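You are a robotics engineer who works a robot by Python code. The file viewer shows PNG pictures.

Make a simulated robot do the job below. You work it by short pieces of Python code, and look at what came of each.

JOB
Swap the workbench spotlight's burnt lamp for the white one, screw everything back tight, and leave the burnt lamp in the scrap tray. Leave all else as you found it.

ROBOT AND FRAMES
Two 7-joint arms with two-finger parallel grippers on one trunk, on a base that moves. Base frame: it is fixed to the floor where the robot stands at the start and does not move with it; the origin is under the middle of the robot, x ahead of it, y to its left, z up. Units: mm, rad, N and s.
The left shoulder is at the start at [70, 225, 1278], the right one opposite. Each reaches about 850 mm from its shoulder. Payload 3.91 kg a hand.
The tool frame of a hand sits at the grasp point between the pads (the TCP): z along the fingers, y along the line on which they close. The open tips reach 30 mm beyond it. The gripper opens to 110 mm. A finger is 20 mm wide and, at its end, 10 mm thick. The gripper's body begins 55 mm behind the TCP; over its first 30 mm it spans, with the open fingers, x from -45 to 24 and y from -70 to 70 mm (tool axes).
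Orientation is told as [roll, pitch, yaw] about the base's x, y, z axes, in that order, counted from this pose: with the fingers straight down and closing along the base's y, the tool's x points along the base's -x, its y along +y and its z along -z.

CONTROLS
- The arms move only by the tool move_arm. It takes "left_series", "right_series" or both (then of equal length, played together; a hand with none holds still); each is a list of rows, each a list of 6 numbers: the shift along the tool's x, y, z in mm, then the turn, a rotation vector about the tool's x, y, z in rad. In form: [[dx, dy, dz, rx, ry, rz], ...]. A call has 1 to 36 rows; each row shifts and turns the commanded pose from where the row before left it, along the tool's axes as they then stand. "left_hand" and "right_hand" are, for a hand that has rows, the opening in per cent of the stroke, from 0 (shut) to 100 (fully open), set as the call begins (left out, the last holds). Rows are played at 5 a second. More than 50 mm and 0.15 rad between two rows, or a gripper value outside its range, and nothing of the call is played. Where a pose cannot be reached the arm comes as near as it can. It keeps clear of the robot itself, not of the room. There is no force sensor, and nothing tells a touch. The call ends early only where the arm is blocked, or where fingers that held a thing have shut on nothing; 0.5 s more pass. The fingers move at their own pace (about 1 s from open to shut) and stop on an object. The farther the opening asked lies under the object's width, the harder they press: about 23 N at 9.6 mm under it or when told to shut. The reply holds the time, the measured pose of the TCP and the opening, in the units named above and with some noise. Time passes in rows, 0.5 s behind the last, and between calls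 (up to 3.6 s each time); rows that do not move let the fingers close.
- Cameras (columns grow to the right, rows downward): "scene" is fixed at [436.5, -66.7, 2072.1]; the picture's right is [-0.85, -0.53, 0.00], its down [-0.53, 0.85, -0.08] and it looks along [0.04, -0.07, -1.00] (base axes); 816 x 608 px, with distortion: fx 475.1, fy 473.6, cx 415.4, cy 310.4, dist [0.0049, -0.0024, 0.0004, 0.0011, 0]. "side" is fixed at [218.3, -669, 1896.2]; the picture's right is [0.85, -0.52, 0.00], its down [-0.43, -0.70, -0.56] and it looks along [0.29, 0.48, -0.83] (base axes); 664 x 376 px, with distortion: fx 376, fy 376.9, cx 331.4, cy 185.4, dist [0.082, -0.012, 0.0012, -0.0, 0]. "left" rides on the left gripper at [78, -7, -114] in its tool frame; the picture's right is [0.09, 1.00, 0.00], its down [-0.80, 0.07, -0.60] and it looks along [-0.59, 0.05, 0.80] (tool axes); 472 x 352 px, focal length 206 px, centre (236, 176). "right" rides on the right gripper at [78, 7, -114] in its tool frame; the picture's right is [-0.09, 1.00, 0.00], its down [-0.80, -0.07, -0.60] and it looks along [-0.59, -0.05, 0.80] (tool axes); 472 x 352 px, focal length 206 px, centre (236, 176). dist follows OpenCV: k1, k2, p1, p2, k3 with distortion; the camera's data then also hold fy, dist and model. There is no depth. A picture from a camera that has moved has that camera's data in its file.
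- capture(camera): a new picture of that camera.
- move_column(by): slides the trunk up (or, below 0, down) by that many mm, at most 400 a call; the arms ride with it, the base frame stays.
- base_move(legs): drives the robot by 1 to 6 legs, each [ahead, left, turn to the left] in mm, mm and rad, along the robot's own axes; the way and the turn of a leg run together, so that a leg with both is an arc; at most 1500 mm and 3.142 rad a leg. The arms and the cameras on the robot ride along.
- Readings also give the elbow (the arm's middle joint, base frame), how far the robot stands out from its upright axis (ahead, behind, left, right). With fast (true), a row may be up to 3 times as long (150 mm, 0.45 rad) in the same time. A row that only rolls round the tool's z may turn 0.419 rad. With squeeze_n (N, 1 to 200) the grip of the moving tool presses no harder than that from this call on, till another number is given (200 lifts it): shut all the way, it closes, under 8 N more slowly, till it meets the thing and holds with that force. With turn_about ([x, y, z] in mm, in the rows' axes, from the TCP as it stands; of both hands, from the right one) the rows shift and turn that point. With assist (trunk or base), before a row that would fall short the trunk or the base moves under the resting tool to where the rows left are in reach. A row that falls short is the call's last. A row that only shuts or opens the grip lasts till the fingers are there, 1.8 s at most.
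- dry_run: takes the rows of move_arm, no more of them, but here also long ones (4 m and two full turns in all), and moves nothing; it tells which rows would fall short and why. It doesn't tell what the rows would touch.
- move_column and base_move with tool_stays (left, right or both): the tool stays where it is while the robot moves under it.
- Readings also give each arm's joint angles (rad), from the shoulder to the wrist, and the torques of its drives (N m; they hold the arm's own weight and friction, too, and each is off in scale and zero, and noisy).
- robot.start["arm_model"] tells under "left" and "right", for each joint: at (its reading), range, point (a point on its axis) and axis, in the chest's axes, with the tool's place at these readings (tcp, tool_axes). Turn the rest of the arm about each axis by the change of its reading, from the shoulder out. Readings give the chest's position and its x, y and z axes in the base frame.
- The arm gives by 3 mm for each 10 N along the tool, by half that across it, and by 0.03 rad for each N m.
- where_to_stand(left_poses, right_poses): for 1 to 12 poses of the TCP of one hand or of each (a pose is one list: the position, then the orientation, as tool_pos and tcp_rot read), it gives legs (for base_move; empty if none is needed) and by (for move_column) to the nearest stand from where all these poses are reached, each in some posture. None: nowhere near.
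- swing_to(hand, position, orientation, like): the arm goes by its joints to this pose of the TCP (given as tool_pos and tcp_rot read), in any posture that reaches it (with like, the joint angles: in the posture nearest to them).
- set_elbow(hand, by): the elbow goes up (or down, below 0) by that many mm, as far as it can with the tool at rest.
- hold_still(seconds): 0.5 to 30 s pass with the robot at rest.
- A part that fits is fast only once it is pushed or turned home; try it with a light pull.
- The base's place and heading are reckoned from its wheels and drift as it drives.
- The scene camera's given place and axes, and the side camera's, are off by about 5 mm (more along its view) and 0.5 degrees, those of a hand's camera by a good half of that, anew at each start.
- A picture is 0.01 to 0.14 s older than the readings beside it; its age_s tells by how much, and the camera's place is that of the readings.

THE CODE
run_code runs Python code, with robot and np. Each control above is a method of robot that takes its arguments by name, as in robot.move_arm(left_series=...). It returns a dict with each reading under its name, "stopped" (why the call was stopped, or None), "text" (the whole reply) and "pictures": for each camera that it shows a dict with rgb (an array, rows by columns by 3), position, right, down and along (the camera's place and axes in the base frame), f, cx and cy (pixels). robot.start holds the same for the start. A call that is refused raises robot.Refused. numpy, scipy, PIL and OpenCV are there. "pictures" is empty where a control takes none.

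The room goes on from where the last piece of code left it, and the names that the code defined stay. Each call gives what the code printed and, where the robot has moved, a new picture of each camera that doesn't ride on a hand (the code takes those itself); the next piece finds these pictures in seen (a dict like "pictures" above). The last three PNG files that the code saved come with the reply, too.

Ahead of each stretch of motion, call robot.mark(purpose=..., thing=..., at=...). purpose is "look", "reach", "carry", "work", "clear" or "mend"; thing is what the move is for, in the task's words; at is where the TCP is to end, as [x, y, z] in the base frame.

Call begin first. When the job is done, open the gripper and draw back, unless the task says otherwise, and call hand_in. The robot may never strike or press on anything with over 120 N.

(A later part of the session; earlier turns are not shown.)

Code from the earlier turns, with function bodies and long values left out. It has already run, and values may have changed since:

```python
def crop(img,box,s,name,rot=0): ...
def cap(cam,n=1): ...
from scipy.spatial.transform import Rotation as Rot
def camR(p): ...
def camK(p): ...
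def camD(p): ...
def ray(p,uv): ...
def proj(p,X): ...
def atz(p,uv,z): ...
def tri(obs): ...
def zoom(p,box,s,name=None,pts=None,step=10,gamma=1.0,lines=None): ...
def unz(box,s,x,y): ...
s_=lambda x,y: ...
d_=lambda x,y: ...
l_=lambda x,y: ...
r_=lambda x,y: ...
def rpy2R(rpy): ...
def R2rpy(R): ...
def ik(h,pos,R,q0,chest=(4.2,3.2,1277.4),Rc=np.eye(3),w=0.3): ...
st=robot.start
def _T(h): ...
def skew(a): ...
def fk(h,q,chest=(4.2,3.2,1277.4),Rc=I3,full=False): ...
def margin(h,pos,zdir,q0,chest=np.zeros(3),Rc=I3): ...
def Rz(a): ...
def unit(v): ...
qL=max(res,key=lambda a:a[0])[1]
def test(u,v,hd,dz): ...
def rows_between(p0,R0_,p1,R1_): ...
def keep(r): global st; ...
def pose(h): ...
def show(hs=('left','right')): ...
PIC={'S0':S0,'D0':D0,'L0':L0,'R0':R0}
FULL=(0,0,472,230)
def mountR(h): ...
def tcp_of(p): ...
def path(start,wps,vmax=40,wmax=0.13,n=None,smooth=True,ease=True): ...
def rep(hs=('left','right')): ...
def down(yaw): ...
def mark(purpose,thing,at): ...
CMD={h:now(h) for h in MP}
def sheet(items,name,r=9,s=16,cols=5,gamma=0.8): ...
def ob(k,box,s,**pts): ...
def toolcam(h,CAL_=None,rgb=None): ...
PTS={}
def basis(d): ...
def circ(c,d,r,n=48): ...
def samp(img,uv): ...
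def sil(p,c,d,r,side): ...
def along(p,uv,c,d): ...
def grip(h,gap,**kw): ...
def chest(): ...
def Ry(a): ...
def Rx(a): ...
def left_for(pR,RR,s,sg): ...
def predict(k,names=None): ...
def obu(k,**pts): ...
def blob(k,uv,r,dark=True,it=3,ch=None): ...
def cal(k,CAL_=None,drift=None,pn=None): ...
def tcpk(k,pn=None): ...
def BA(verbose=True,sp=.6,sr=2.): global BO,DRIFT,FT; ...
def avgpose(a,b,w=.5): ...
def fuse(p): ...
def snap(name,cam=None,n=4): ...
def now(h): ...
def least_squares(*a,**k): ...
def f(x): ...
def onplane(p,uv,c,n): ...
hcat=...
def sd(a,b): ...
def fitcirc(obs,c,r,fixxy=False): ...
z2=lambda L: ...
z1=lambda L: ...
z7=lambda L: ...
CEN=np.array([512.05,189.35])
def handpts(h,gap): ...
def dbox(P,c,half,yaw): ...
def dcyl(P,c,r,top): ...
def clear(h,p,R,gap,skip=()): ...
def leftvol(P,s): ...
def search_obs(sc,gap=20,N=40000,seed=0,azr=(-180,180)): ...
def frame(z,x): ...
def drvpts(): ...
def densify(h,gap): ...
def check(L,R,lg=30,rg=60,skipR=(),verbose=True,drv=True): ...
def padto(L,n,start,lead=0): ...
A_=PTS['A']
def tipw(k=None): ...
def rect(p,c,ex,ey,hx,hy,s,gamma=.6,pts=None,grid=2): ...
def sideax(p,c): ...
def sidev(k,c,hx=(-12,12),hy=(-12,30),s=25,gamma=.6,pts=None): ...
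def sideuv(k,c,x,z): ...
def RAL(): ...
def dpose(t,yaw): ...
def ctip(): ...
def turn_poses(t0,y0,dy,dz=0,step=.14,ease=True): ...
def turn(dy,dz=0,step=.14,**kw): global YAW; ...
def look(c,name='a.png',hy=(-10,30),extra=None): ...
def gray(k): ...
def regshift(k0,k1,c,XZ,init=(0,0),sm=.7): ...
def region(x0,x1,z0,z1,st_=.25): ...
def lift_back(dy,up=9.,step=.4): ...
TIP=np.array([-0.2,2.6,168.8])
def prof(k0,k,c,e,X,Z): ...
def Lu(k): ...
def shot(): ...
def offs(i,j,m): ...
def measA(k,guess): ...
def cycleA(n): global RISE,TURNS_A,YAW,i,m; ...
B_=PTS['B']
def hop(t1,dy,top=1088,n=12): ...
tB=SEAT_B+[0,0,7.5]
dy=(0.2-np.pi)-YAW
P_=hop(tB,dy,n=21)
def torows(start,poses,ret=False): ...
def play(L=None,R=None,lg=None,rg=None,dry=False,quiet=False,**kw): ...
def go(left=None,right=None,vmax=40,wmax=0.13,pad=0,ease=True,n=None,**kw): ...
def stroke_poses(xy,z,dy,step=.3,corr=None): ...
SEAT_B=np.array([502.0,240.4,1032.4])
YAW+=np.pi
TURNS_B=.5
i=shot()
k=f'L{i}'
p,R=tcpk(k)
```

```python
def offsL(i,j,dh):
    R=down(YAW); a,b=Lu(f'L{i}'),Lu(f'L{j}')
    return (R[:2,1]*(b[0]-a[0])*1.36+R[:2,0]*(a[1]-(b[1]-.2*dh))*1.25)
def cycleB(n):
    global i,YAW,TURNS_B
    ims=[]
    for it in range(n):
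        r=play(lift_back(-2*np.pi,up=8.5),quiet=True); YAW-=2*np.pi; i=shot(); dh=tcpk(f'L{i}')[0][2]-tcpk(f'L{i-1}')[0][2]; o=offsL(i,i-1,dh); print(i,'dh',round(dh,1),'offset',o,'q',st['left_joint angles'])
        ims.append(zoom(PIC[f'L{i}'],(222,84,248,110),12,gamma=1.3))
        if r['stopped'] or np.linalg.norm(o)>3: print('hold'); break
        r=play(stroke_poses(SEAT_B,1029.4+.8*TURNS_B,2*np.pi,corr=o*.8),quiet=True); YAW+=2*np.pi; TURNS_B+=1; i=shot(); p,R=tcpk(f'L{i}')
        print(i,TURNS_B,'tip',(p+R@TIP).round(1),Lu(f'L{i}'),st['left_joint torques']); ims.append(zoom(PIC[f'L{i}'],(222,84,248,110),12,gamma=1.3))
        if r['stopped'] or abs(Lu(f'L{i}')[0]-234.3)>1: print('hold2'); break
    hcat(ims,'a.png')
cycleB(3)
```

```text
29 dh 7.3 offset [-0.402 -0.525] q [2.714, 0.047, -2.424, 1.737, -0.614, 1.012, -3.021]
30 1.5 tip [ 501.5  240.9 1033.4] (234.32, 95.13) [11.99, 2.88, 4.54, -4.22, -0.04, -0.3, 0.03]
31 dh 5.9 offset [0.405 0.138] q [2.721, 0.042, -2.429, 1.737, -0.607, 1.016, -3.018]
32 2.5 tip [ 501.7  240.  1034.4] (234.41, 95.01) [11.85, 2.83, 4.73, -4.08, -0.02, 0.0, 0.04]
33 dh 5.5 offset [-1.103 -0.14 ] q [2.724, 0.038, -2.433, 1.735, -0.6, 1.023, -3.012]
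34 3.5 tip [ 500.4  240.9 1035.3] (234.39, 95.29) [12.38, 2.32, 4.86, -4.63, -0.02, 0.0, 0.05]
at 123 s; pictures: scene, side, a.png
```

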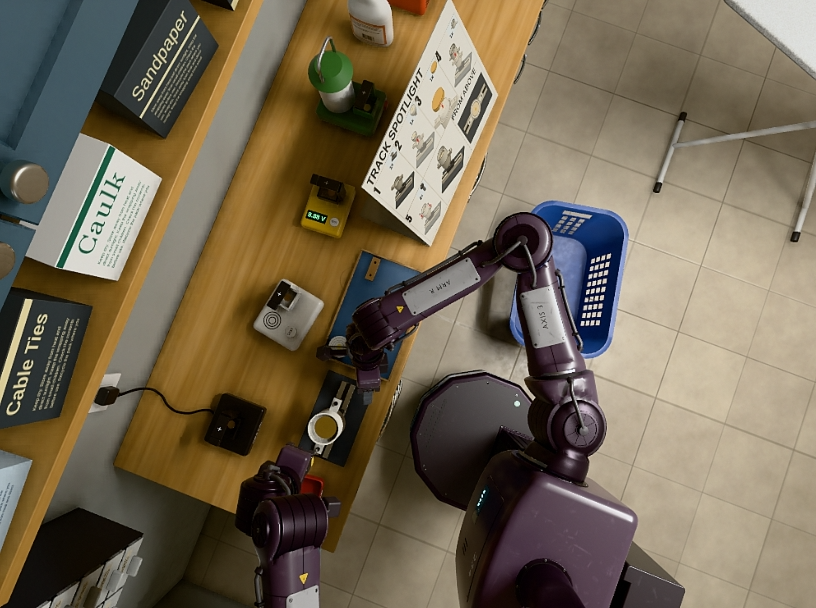

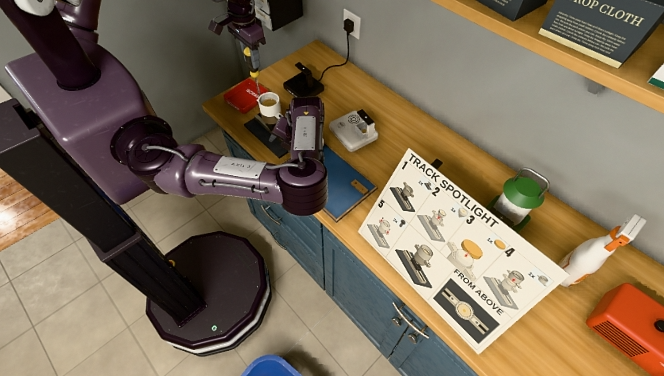

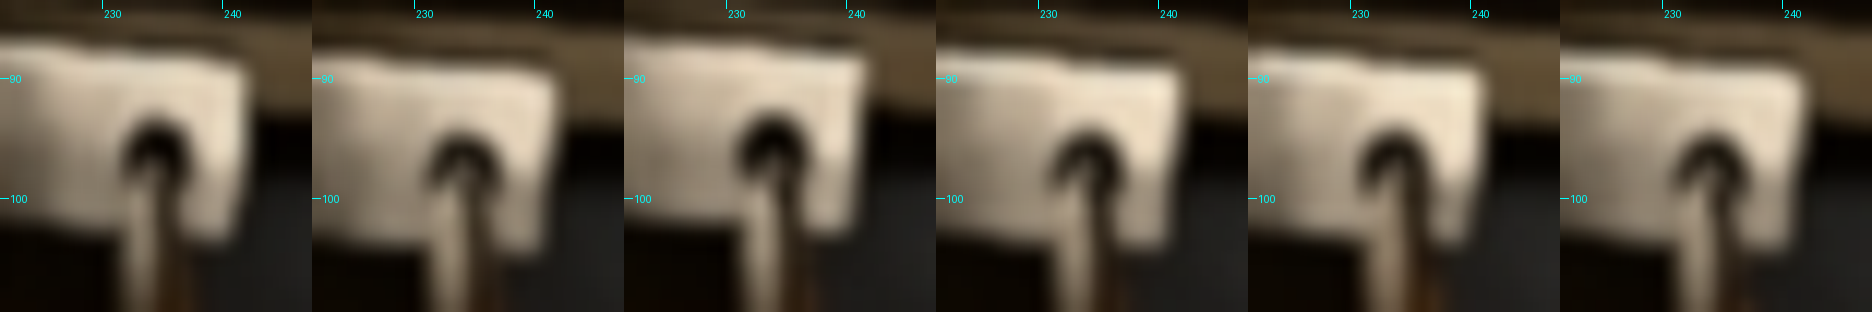

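```python
cycleB(2)
```

```text
35 dh 3.6 offset [0.458 0.134] q [2.721, 0.042, -2.435, 1.733, -0.599, 1.021, -3.012]
36 4.5 tip [ 501.4  241.1 1035.9] (234.4, 95.06) [12.34, 2.6, 4.76, -4.22, 0.06, -0.1, 0.06]
37 dh 5.2 offset [-0.039 -0.105] q [2.723, 0.044, -2.429, 1.733, -0.606, 1.021, -3.018]
38 5.5 tip [ 501.1  241.5 1036.2] (234.78, 94.93) [11.92, 2.92, 4.93, -4.5, 0.24, -0.02, 0.05]
at 143 s; pictures: scene, side, a.png
```

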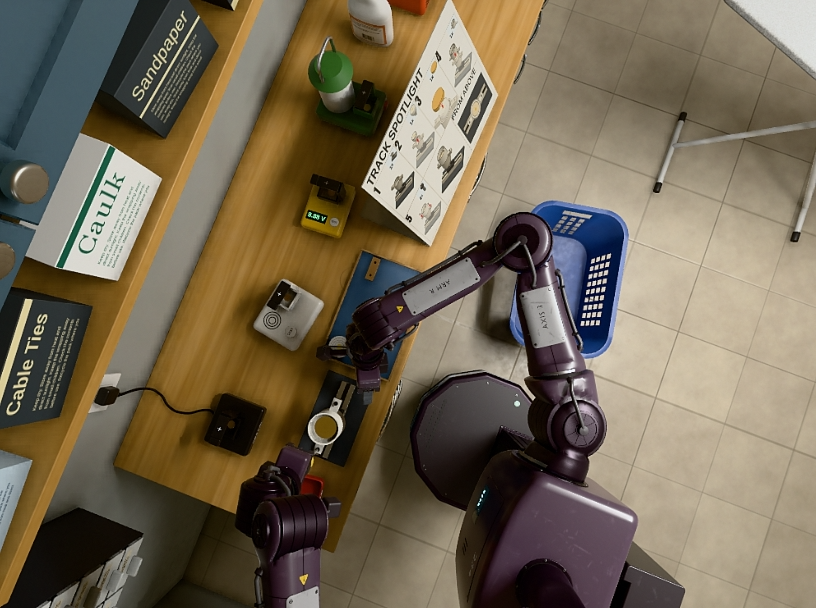

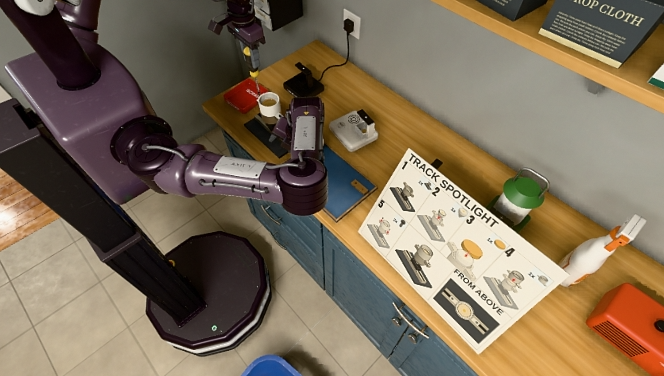

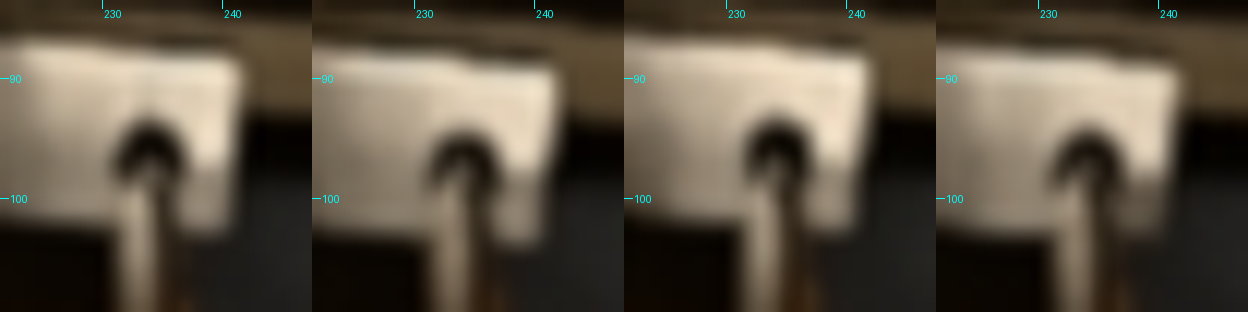

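```python
CMD['right']=now('right')
YA=0.196+np.pi/2-2*np.pi; YB=0.196-np.pi/2
PARK=(np.array([330.,480,1215]),Rot.from_rotvec(-0.14*np.array([np.cos(.3),np.sin(.3),0])).as_matrix()@down(0.25))
print(proj(toolcam('left'),[PARK[1].T@(x-PARK[0]) for x in (A_,B_,np.r_[CEN,1070])]),PARK[1][:,2])
pl,Rl=CMD['left']
Lp=[(pl+[0,0,z],Rl) for z in (4,10,22)]; Lp+=path(Lp[-1],[(pl+[-8,18,45],Rl),PARK],vmax=35)
Axy=np.array([521.9,139.2]); preA=(np.r_[Axy,1081.],down(YA))
Rp=path(CMD['right'],[([505,62,1060],avgpose(CMD['right'],preA,.35)[1]),([520,105,1088],avgpose(CMD['right'],preA,.8)[1]),preA],vmax=20)
n=max(len(Lp),len(Rp)+2); Lp=padto(Lp,n,CMD['left']); Rp=padto(Rp,n,CMD['right'],2); check(Lp,Rp,rg=22); play(Lp,Rp,dry=True)
```

```text
[[ 34.149 126.32 ]
 [ 90.076 137.49 ]
 [ 44.083 141.094]] [ 0.041 -0.133 -0.99 ]
hand-hand [143, 146, 150, 155, 169, 190, 212, 228, 243, 259, 277, 297, 312, 318, 314, 313, 312, 300, 286, 277, 273]
driver-right [129, 131, 133, 138, 153, 176, 203, 225, 245, 266, 288, 314, 335, 344, 345, 347, 347, 339, 323, 309, 303]
driver-room [2, 8, 15, 22, 41, 57, 79, 106, 117, 117, 117, 122, 127, 128, 128, 128, 128, 128, 128, 128, 128]
left-room [105, 111, 123, 132, 143, 150, 160, 176, 196, 219, 243, 250, 252, 254, 254, 254, 254, 254, 254, 254, 254]
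right-room [30, 30, 34, 38, 31, 28, 28, 30, 33, 31, 25, 22, 21, 22, 23, 25, 24, 21, 16, 11, 9]
21 left hand would fall short: row 13, 14 (row 13: joint 1, 5 at its end (1 is at the shoulder); short by 26.0 mm and 0.017 rad; another posture of the arm reaches the last pose; with assist the robot looks for a place from which the rows are in reach)
at 143 s; pictures: scene, side
```

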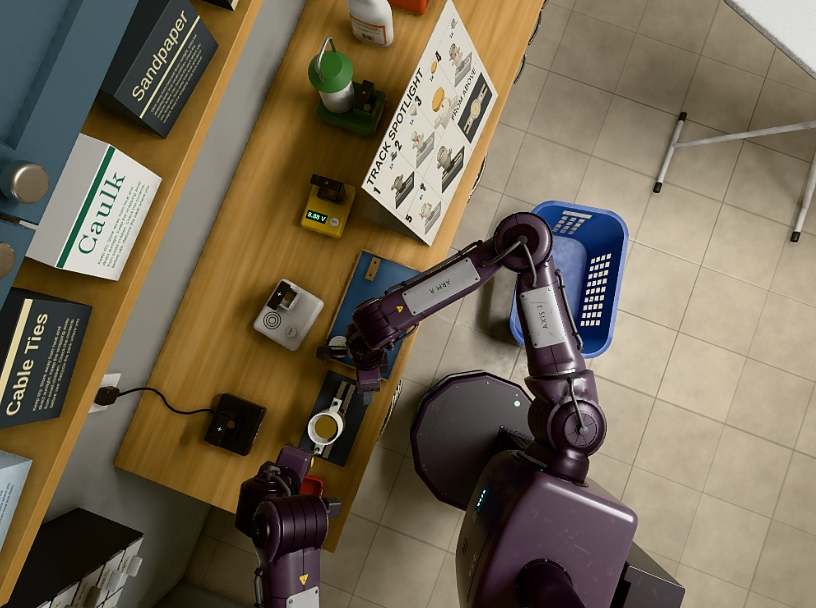

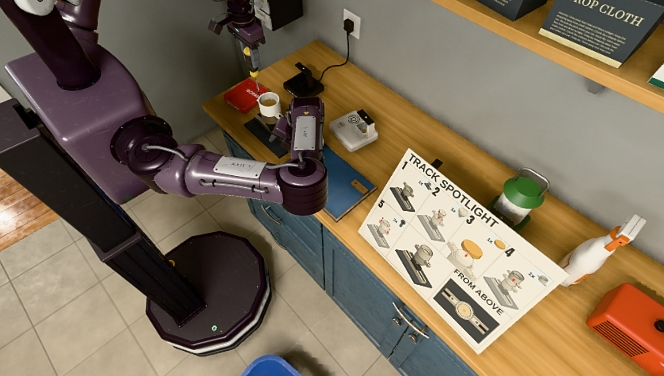

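```python
C,RC=chest()
for P0,tl in (((440,520,1200),(.08,-.2)),((460,520,1195),(.05,-.2)),((420,520,1190),(.12,-.2))):
    z=unit([*tl,-1]); PARK=(np.array(P0,float),frame(z,down(-0.1)[:,0])); print(P0,margin('left',PARK[0],z,qL,C,RC),proj(toolcam('left'),[PARK[1].T@(x-PARK[0]) for x in (A_,B_,np.r_[CEN,1070],[495,385,930])]).round().tolist())
P0,tl=(430,520,1195),(.1,-.2); z=unit([*tl,-1]); PARK=(np.array(P0,float),frame(z,down(-0.1)[:,0]))
Lp=[(pl+[0,0,z],Rl) for z in (4,10,22)]; Lp+=path(Lp[-1],[(pl+[-6,25,42],Rl),PARK],vmax=35)
Rp=path(CMD['right'],[([505,62,1060],avgpose(CMD['right'],preA,.35)[1]),([520,105,1088],avgpose(CMD['right'],preA,.8)[1]),preA],vmax=20)
n=max(len(Lp),len(Rp)+2); Lp=padto(Lp,n,CMD['left']); Rp=padto(Rp,n,CMD['right'],2); check(Lp,Rp,rg=22); play(Lp,Rp,dry=True)
```

```text
(440, 520, 1200) (np.float64(0.08593724279413127), array([ 2.687,  0.948, -2.48 ,  1.769, -1.38 ,  0.717])) [[47.0, 123.0], [91.0, 117.0], [50.0, 130.0], [193.0, 96.0]]
(460, 520, 1195) (np.float64(0.1044899293600558), array([ 2.601,  0.87 , -2.461,  1.676, -1.362,  0.75 ])) [[39.0, 118.0], [84.0, 110.0], [41.0, 123.0], [191.0, 91.0]]
(420, 520, 1190) (np.float64(0.07245504068274601), array([ 2.754,  1.064, -2.493,  1.881, -1.394,  0.641])) [[47.0, 130.0], [91.0, 125.0], [51.0, 139.0], [192.0, 102.0]]
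hand-hand [143, 146, 150, 155, 171, 192, 216, 239, 256, 272, 288, 305, 318, 320, 313, 308, 304, 300, 293, 281, 275]
driver-right [129, 131, 133, 139, 156, 180, 208, 237, 260, 278, 297, 318, 334, 339, 336, 334, 331, 328, 324, 318, 314]
driver-room [2, 8, 15, 24, 40, 56, 77, 102, 102, 97, 92, 89, 93, 96, 96, 96, 96, 96, 96, 96, 96]
left-room [105, 111, 123, 130, 140, 147, 156, 171, 190, 212, 229, 228, 228, 229, 229, 229, 229, 229, 229, 229, 229]
right-room [30, 30, 34, 38, 31, 28, 28, 30, 33, 31, 25, 22, 21, 22, 23, 25, 24, 21, 16, 11, 9]
21 every row is in reach
at 143 s; pictures: scene, side
```

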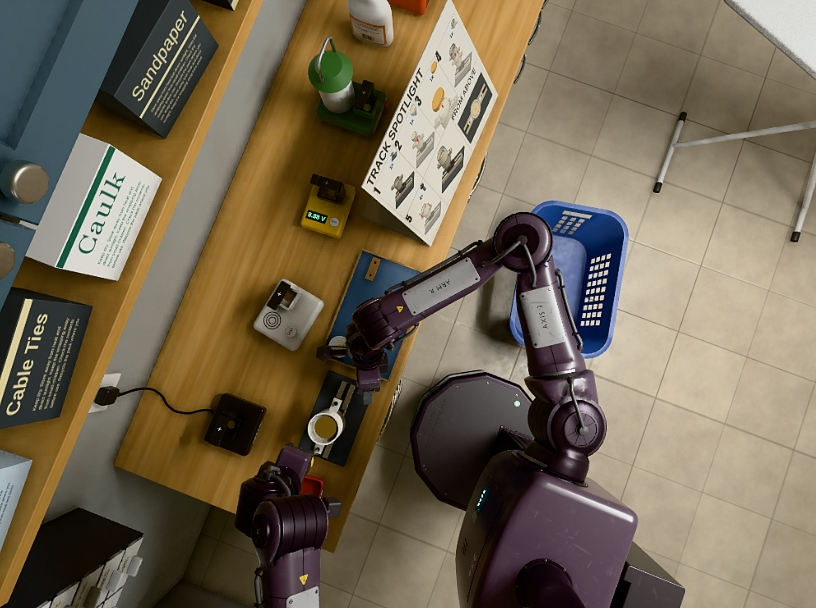

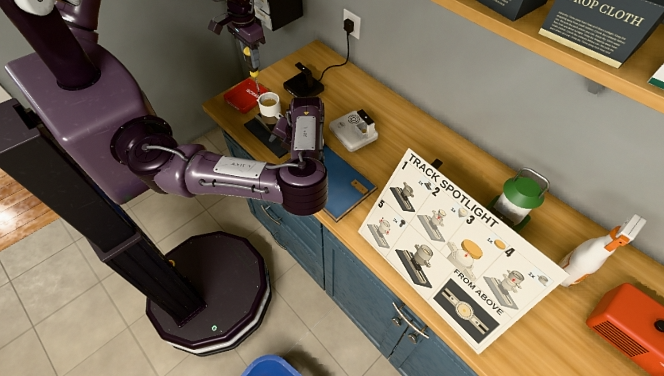

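```python
P0,tl=(455,510,1180),(.12,-.2); z=unit([*tl,-1]); PARK=(np.array(P0,float),frame(z,down(-0.1)[:,0]))
Lp=[(pl+[0,0,z],Rl) for z in (4,10,22)]; Lp+=path(Lp[-1],[(pl+[-4,30,34],Rl),PARK],vmax=35)
Lp=padto(Lp,n,CMD['left']); check(Lp,Rp,rg=22)
if play(Lp,Rp,dry=True):
    mark('reach','screw',np.r_[Axy,1064]); play(Lp,Rp,rg=22)
    i=shot(); k=f'R{i}'; print(k)
    zoom(PIC[f'L{i}'],FULL,3,'b.png',step=20)
    zoom(PIC[k],(170,80,300,190),10,'a.png',gamma=.7,lines=[proj(cal(k),circ(np.r_[Axy,z],[0,0,1],r_)) for z,r_ in ((1039.8,3.5),(1036.2,4.35))])
```

```text
hand-hand [143, 146, 150, 155, 170, 189, 211, 233, 247, 262, 277, 293, 303, 304, 297, 291, 286, 281, 277, 268, 262]
driver-right [129, 131, 133, 139, 156, 179, 206, 235, 257, 273, 290, 309, 322, 326, 322, 319, 316, 311, 308, 303, 300]
driver-room [2, 8, 15, 24, 35, 52, 73, 96, 91, 85, 79, 73, 73, 75, 75, 75, 75, 75, 75, 75, 75]
left-room [105, 111, 123, 127, 134, 139, 148, 161, 179, 199, 214, 212, 210, 210, 210, 210, 210, 210, 210, 210, 210]
right-room [30, 30, 34, 38, 31, 28, 28, 30, 33, 31, 25, 22, 21, 22, 23, 25, 24, 21, 16, 11, 9]
21 every row is in reach
t 148.5 stopped None chest [56.8, 124.7, 1276.2]
left [455.2, 509.3, 1181.3] [-0.184, -0.131, -0.076] gap 29.5 q [2.641, 0.967, -2.435, 1.819, -1.311, 0.651, 2.023] tq [12.12, -7.6, 7.49, -4.47, 0.38, 0.12, -0.01]
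right [522.8, 136.5, 1081.5] [0.001, 0.002, 1.764] gap 22.0 q [2.108, 0.4, -2.011, 1.799, -1.25, 0.428, 1.365] tq [17.31, 0.6, 6.69, -3.09, -0.03, 0.16, 0.0]
   left cam-derived [ 454.92  509.11 1182.09] [-0.184 -0.131 -0.075] err [-0.08 -0.88  2.09] [ 3.2  2.4 -0.6] mrad
   right cam-derived [ 523.12  136.34 1081.26] [0.    0.002 1.762] err [ 1.25 -2.81  0.26] [-2.1 -0.1 -4.4] mrad
R39
at 148 s; pictures: scene, side, b.png, a.png
```

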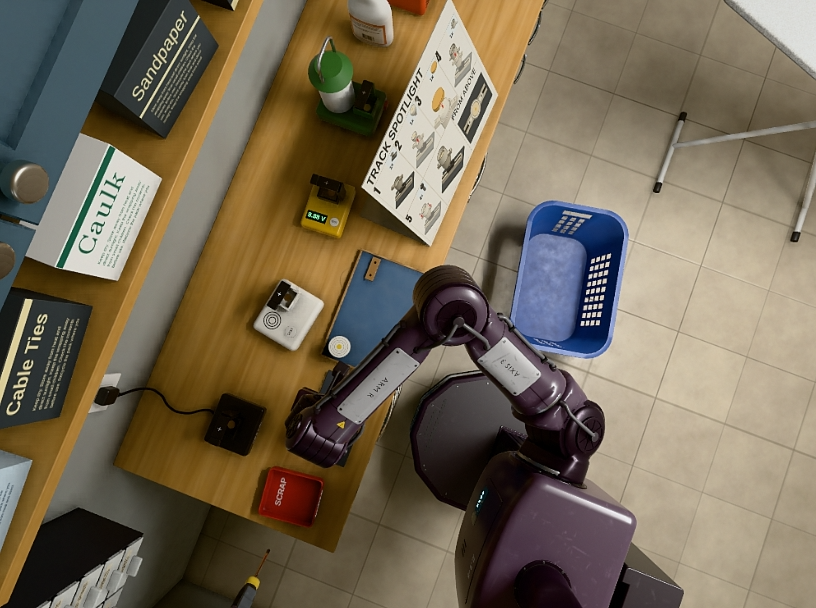

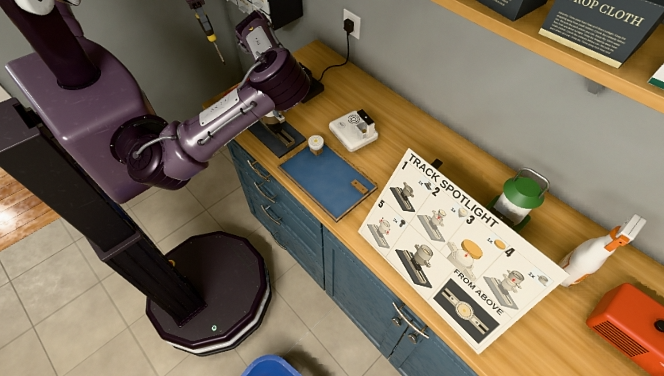

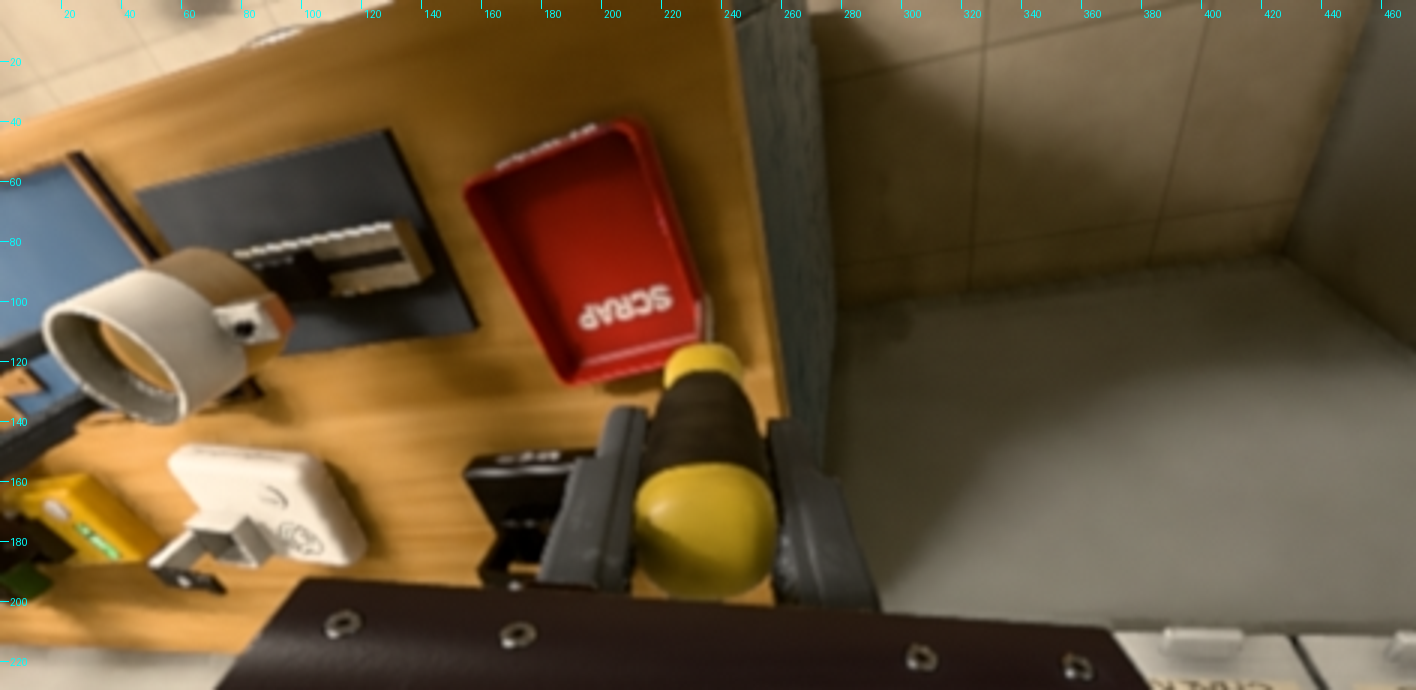

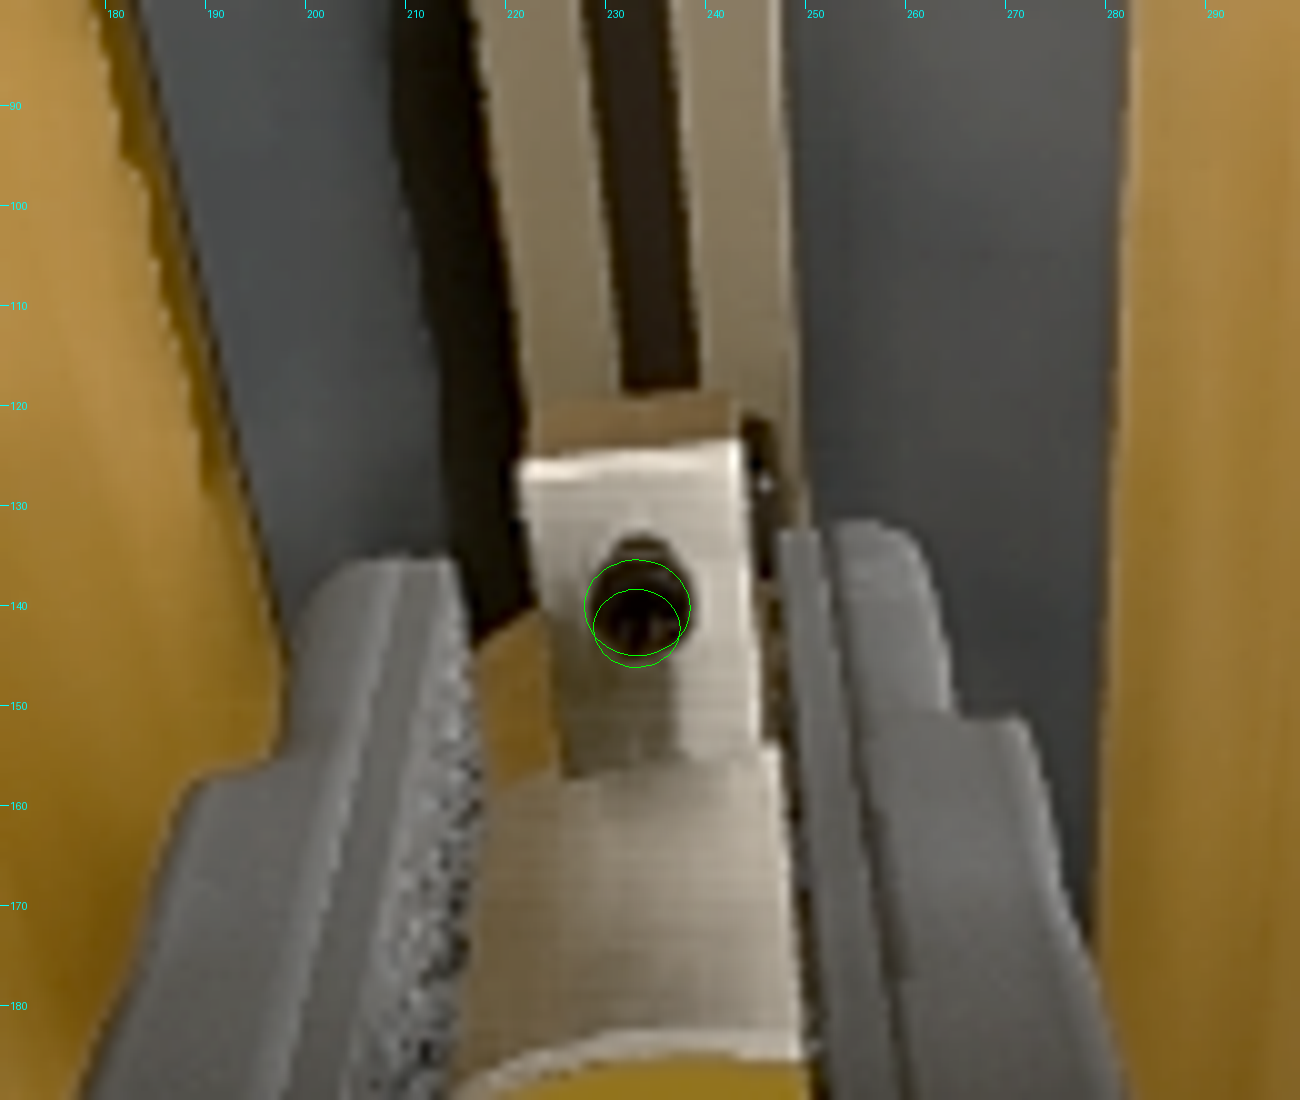

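```python
def sync(h,k=None): CMD[h]=now(h) if k is None else tcpk(k)
sync('right',k)
hx=atz(cal(k),(233.7,140.9),1037.2); print(hx)
gA=(np.r_[hx[:2],1063.3],down(YA))
go(right=[gA],vmax=7,rg=17)
i=shot(); k=f'R{i}'; tc=toolcam('right')
def scr_lines(x=0,y=0,z=26): return [proj(tc,circ([x,y,z+dz],[0,0,1],r_)) for dz,r_ in ((-1.8,3.5),(1.8,4.35))]
zoom(PIC[k],(195,115,270,185),14,'a.png',gamma=.7,lines=scr_lines())
```

```text
[ 521.502  139.152 1037.2  ]
t 149.8 stopped None chest [56.9, 124.9, 1276.2]
right [523.0, 140.1, 1064.2] [0.005, -0.002, 1.772] gap 17.2 q [2.07, 0.393, -2.019, 1.794, -1.225, 0.396, 1.363] tq [16.94, 0.46, 7.88, -3.14, 0.07, 0.21, 0.06]
   right cam-derived [ 522.83  140.27 1063.47] [ 0.005 -0.002  1.772] err [1.28 1.1  0.22] [0.7 5.4 5.1] mrad
at 150 s; pictures: scene, side, a.png
```

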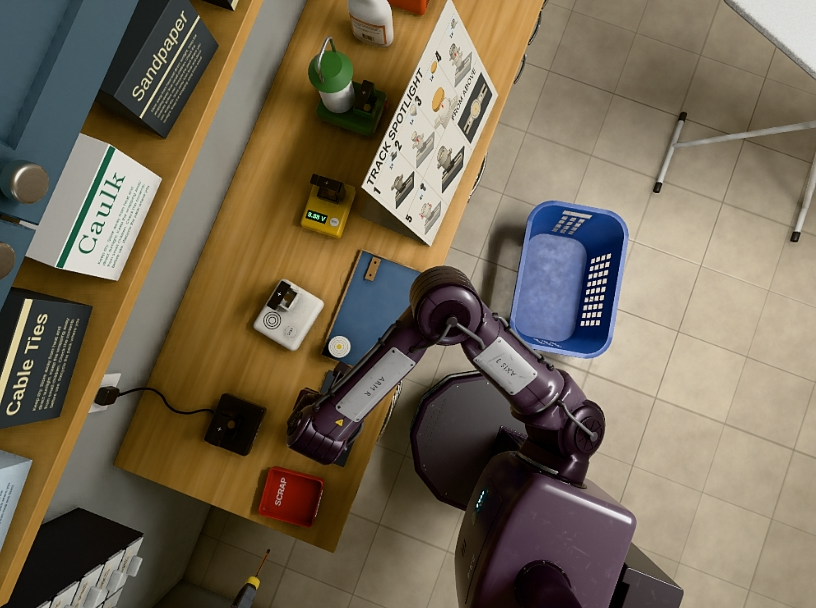

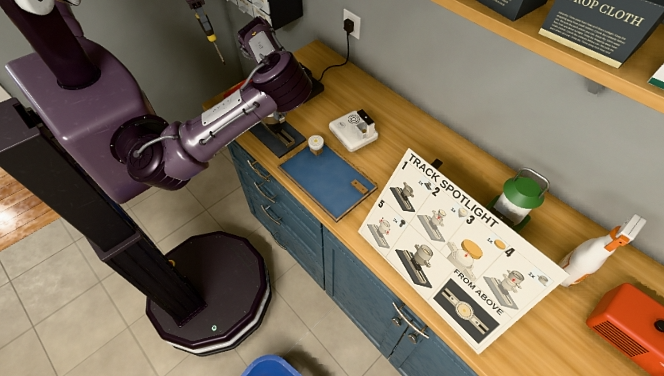

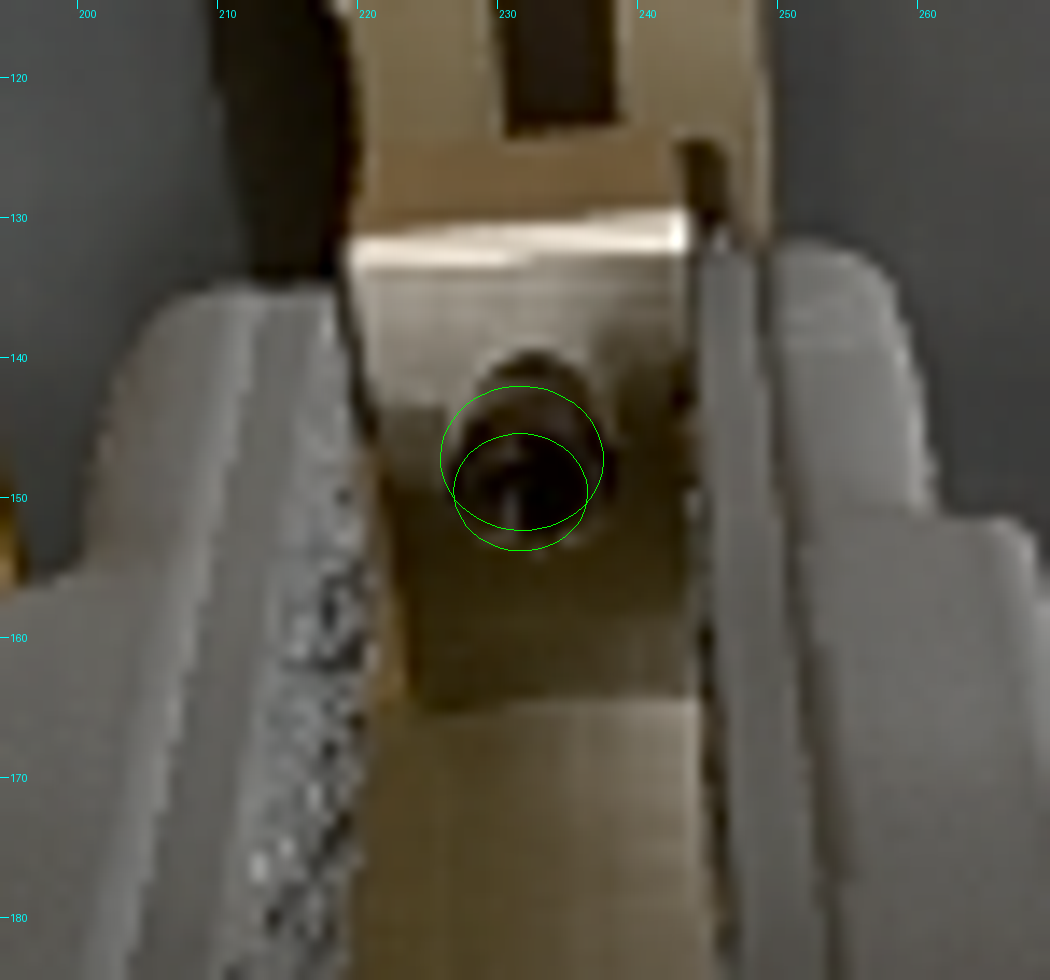

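```python
def nudge(h,d,n=1,tool=True,**kw):
    p,R=CMD[h]; d=R@np.array(d,float) if tool else np.array(d,float); P_=[(p+d*(j+1)/n,R) for j in range(n)]
    return play(**{'L' if h=='left' else 'R':P_},**kw)
nudge('right',[0,.8,0],quiet=True)
grip('right',0,squeeze_n=12)
i=shot(); k=f'R{i}'; GRIP_A=k; print(k)
hcat([zoom(PIC[f'R{j}'],(205,118,262,175),14,gamma=.55,lines=scr_lines()) for j in (i-1,i)],'a.png')
```

```text
t 151.4 stopped None chest [56.8, 124.9, 1276.2]
right [521.8, 139.3, 1065.2] [0.002, -0.005, 1.771] gap 8.2 q [2.072, 0.394, -2.018, 1.799, -1.225, 0.391, 1.368] tq [16.98, 0.51, 6.78, -2.62, 0.19, 0.34, -0.01]
   right cam-derived [ 521.26  139.54 1064.52] [ 0.001 -0.005  1.771] err [0.5  0.52 1.26] [4.  1.7 4.6] mrad
R41
at 151 s; pictures: scene, side, a.png
```

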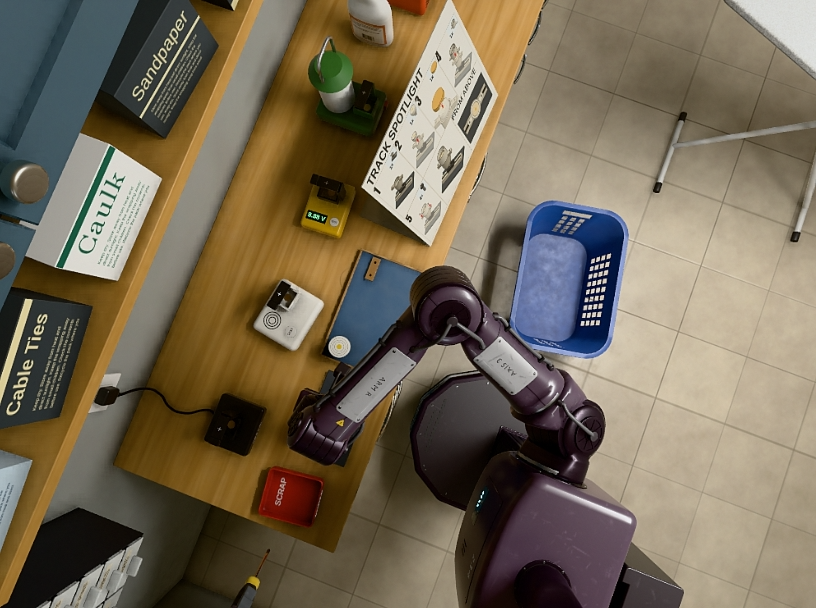

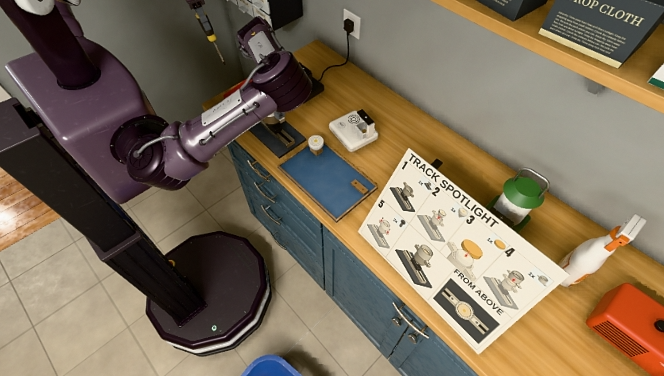

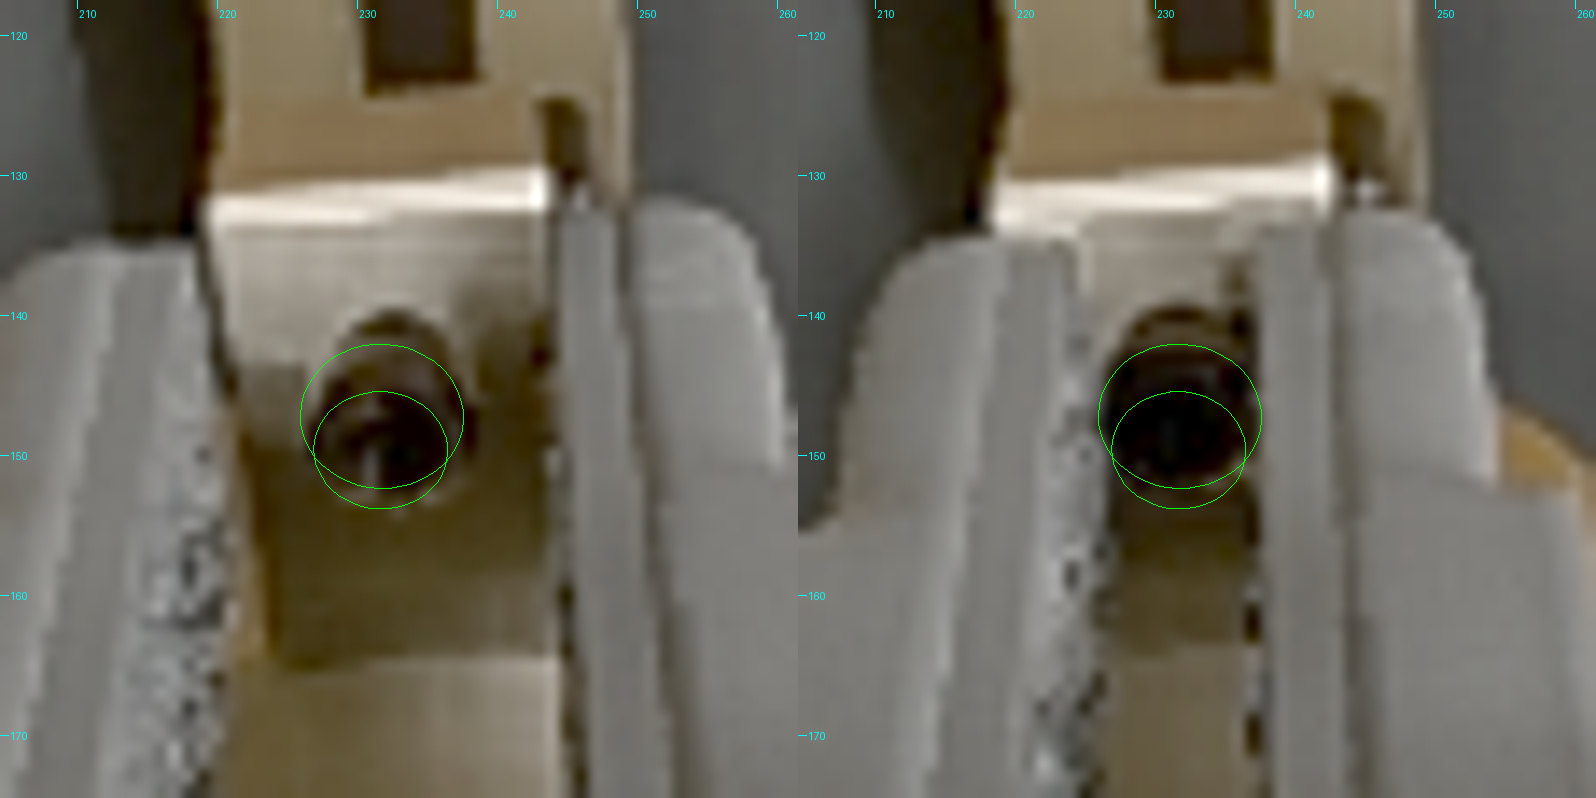

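```python
GA_CMD=CMD['right']; p,R=CMD['right']; mark('carry','screw',PTS['h1']+[0,0,33])
play(R=[(p+[0,0,z],R) for z in (1.5,4,8,13,20)])
i=shot(); k=f'R{i}'; print(k)
hcat([zoom(PIC[f'R{j}'],(205,118,262,175),14,gamma=.55,lines=scr_lines() if j<i else None) for j in (i-1,i)],'a.png')
```

```text
t 152.8 stopped None chest [56.7, 125.0, 1276.2]
right [521.1, 140.0, 1084.0] [0.002, -0.005, 1.771] gap 8.2 q [2.105, 0.401, -1.995, 1.798, -1.258, 0.429, 1.356] tq [16.91, 1.93, 7.27, -2.72, -0.09, 0.25, 0.08]
   right cam-derived [ 522.17  139.94 1084.27] [ 0.001 -0.005  1.771] err [1.41 0.93 1.01] [4.  1.6 4.7] mrad
R42
at 153 s; pictures: scene, side, a.png
```

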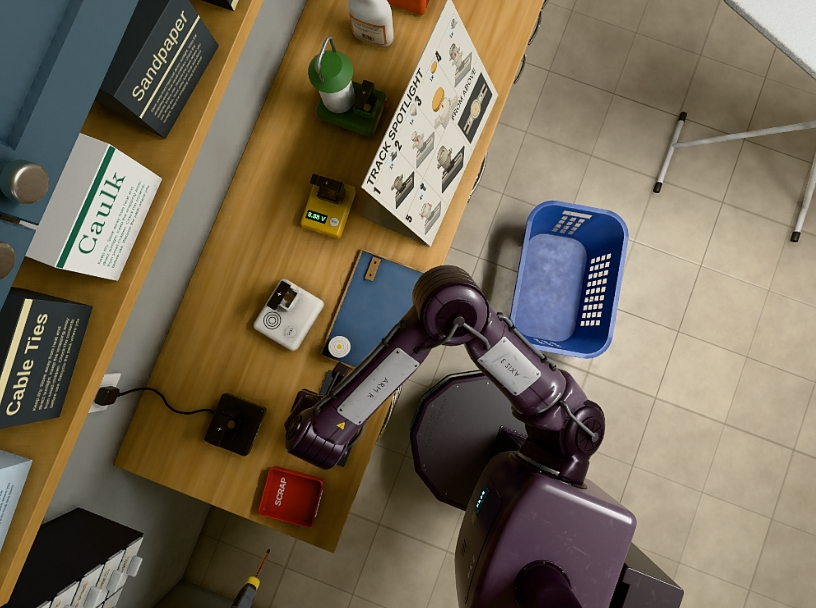

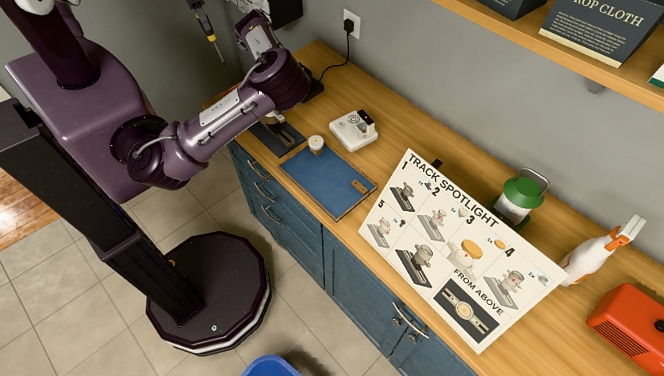

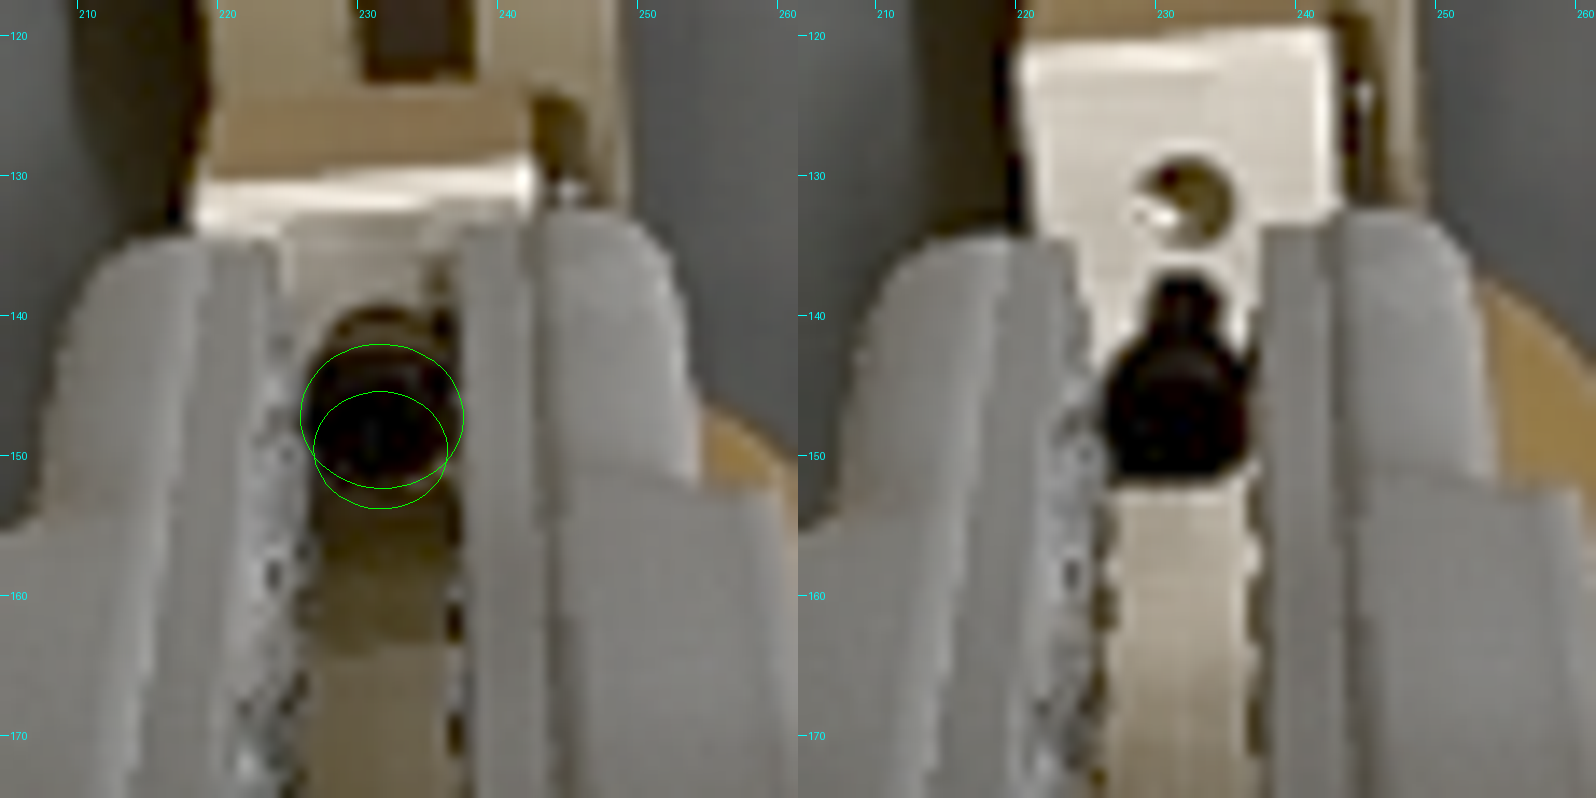

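```python
for z in (34,36,38,40): print(z,proj(tc,[0.3+2.2,0,z]))
print('ear hole',atz(cal(k),(232.2,131.9),1031.3))
H1,H2=PTS['h1'].copy(),PTS['h2'].copy(); YS=-3.55
p,R=CMD['right']; w=[(p+[6,-30,8],down(YA+.12)),([605,-90,1030],down(YS-.15)),(np.r_[H1[:2],995],down(YS)),(np.r_[H1[:2],982],down(YS))]
Rp=path(CMD['right'],w,vmax=32); check([CMD['left']]*len(Rp),Rp,rg=9)
if play(R=Rp,dry=True):
    play(R=Rp); i=shot(); k=f'R{i}'; print(k)
    zoom(PIC[k],FULL,3,'b.png',step=20)
    zoom(PIC[k],(195,95,295,165),14,'a.png',gamma=.6,pts=proj(cal(k),[H1,H2]))
```

```text
34 [[231.588 140.469]]
36 [[231.628 139.27 ]]
38 [[231.668 138.095]]
40 [[231.706 136.944]]
ear hole [ 522.17   139.404 1031.3  ]
hand-hand [272, 294, 318, 341, 365, 390, 416, 442, 469, 496, 523, 540, 545]
driver-right [310, 328, 349, 371, 393, 417, 441, 466, 490, 513, 535, 549, 550]
driver-room [75, 75, 75, 75, 75, 75, 75, 75, 75, 75, 75, 75, 75]
left-room [210, 210, 210, 210, 210, 210, 210, 210, 210, 210, 210, 210, 210]
right-room [17, 25, 41, 64, 59, 51, 48, 59, 76, 64, 48, 34, 25]
13 every row is in reach
t 156.4 stopped None chest [57.3, 123.9, 1275.8]
right [630.5, -139.0, 983.3] [-0.003, -0.001, 2.737] gap 8.2 q [1.984, 0.934, -2.283, 1.529, -1.201, 0.255, -0.41] tq [17.28, -3.26, 7.21, -1.92, 0.05, 0.25, -0.04]
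   right cam-derived [ 630.99 -139.24  983.52] [-0.004  0.001  2.736] err [3.16 1.66 1.5 ] [ 2.7 -2.4  2.1] mrad
R43
at 156 s; pictures: scene, side, b.png, a.png
```

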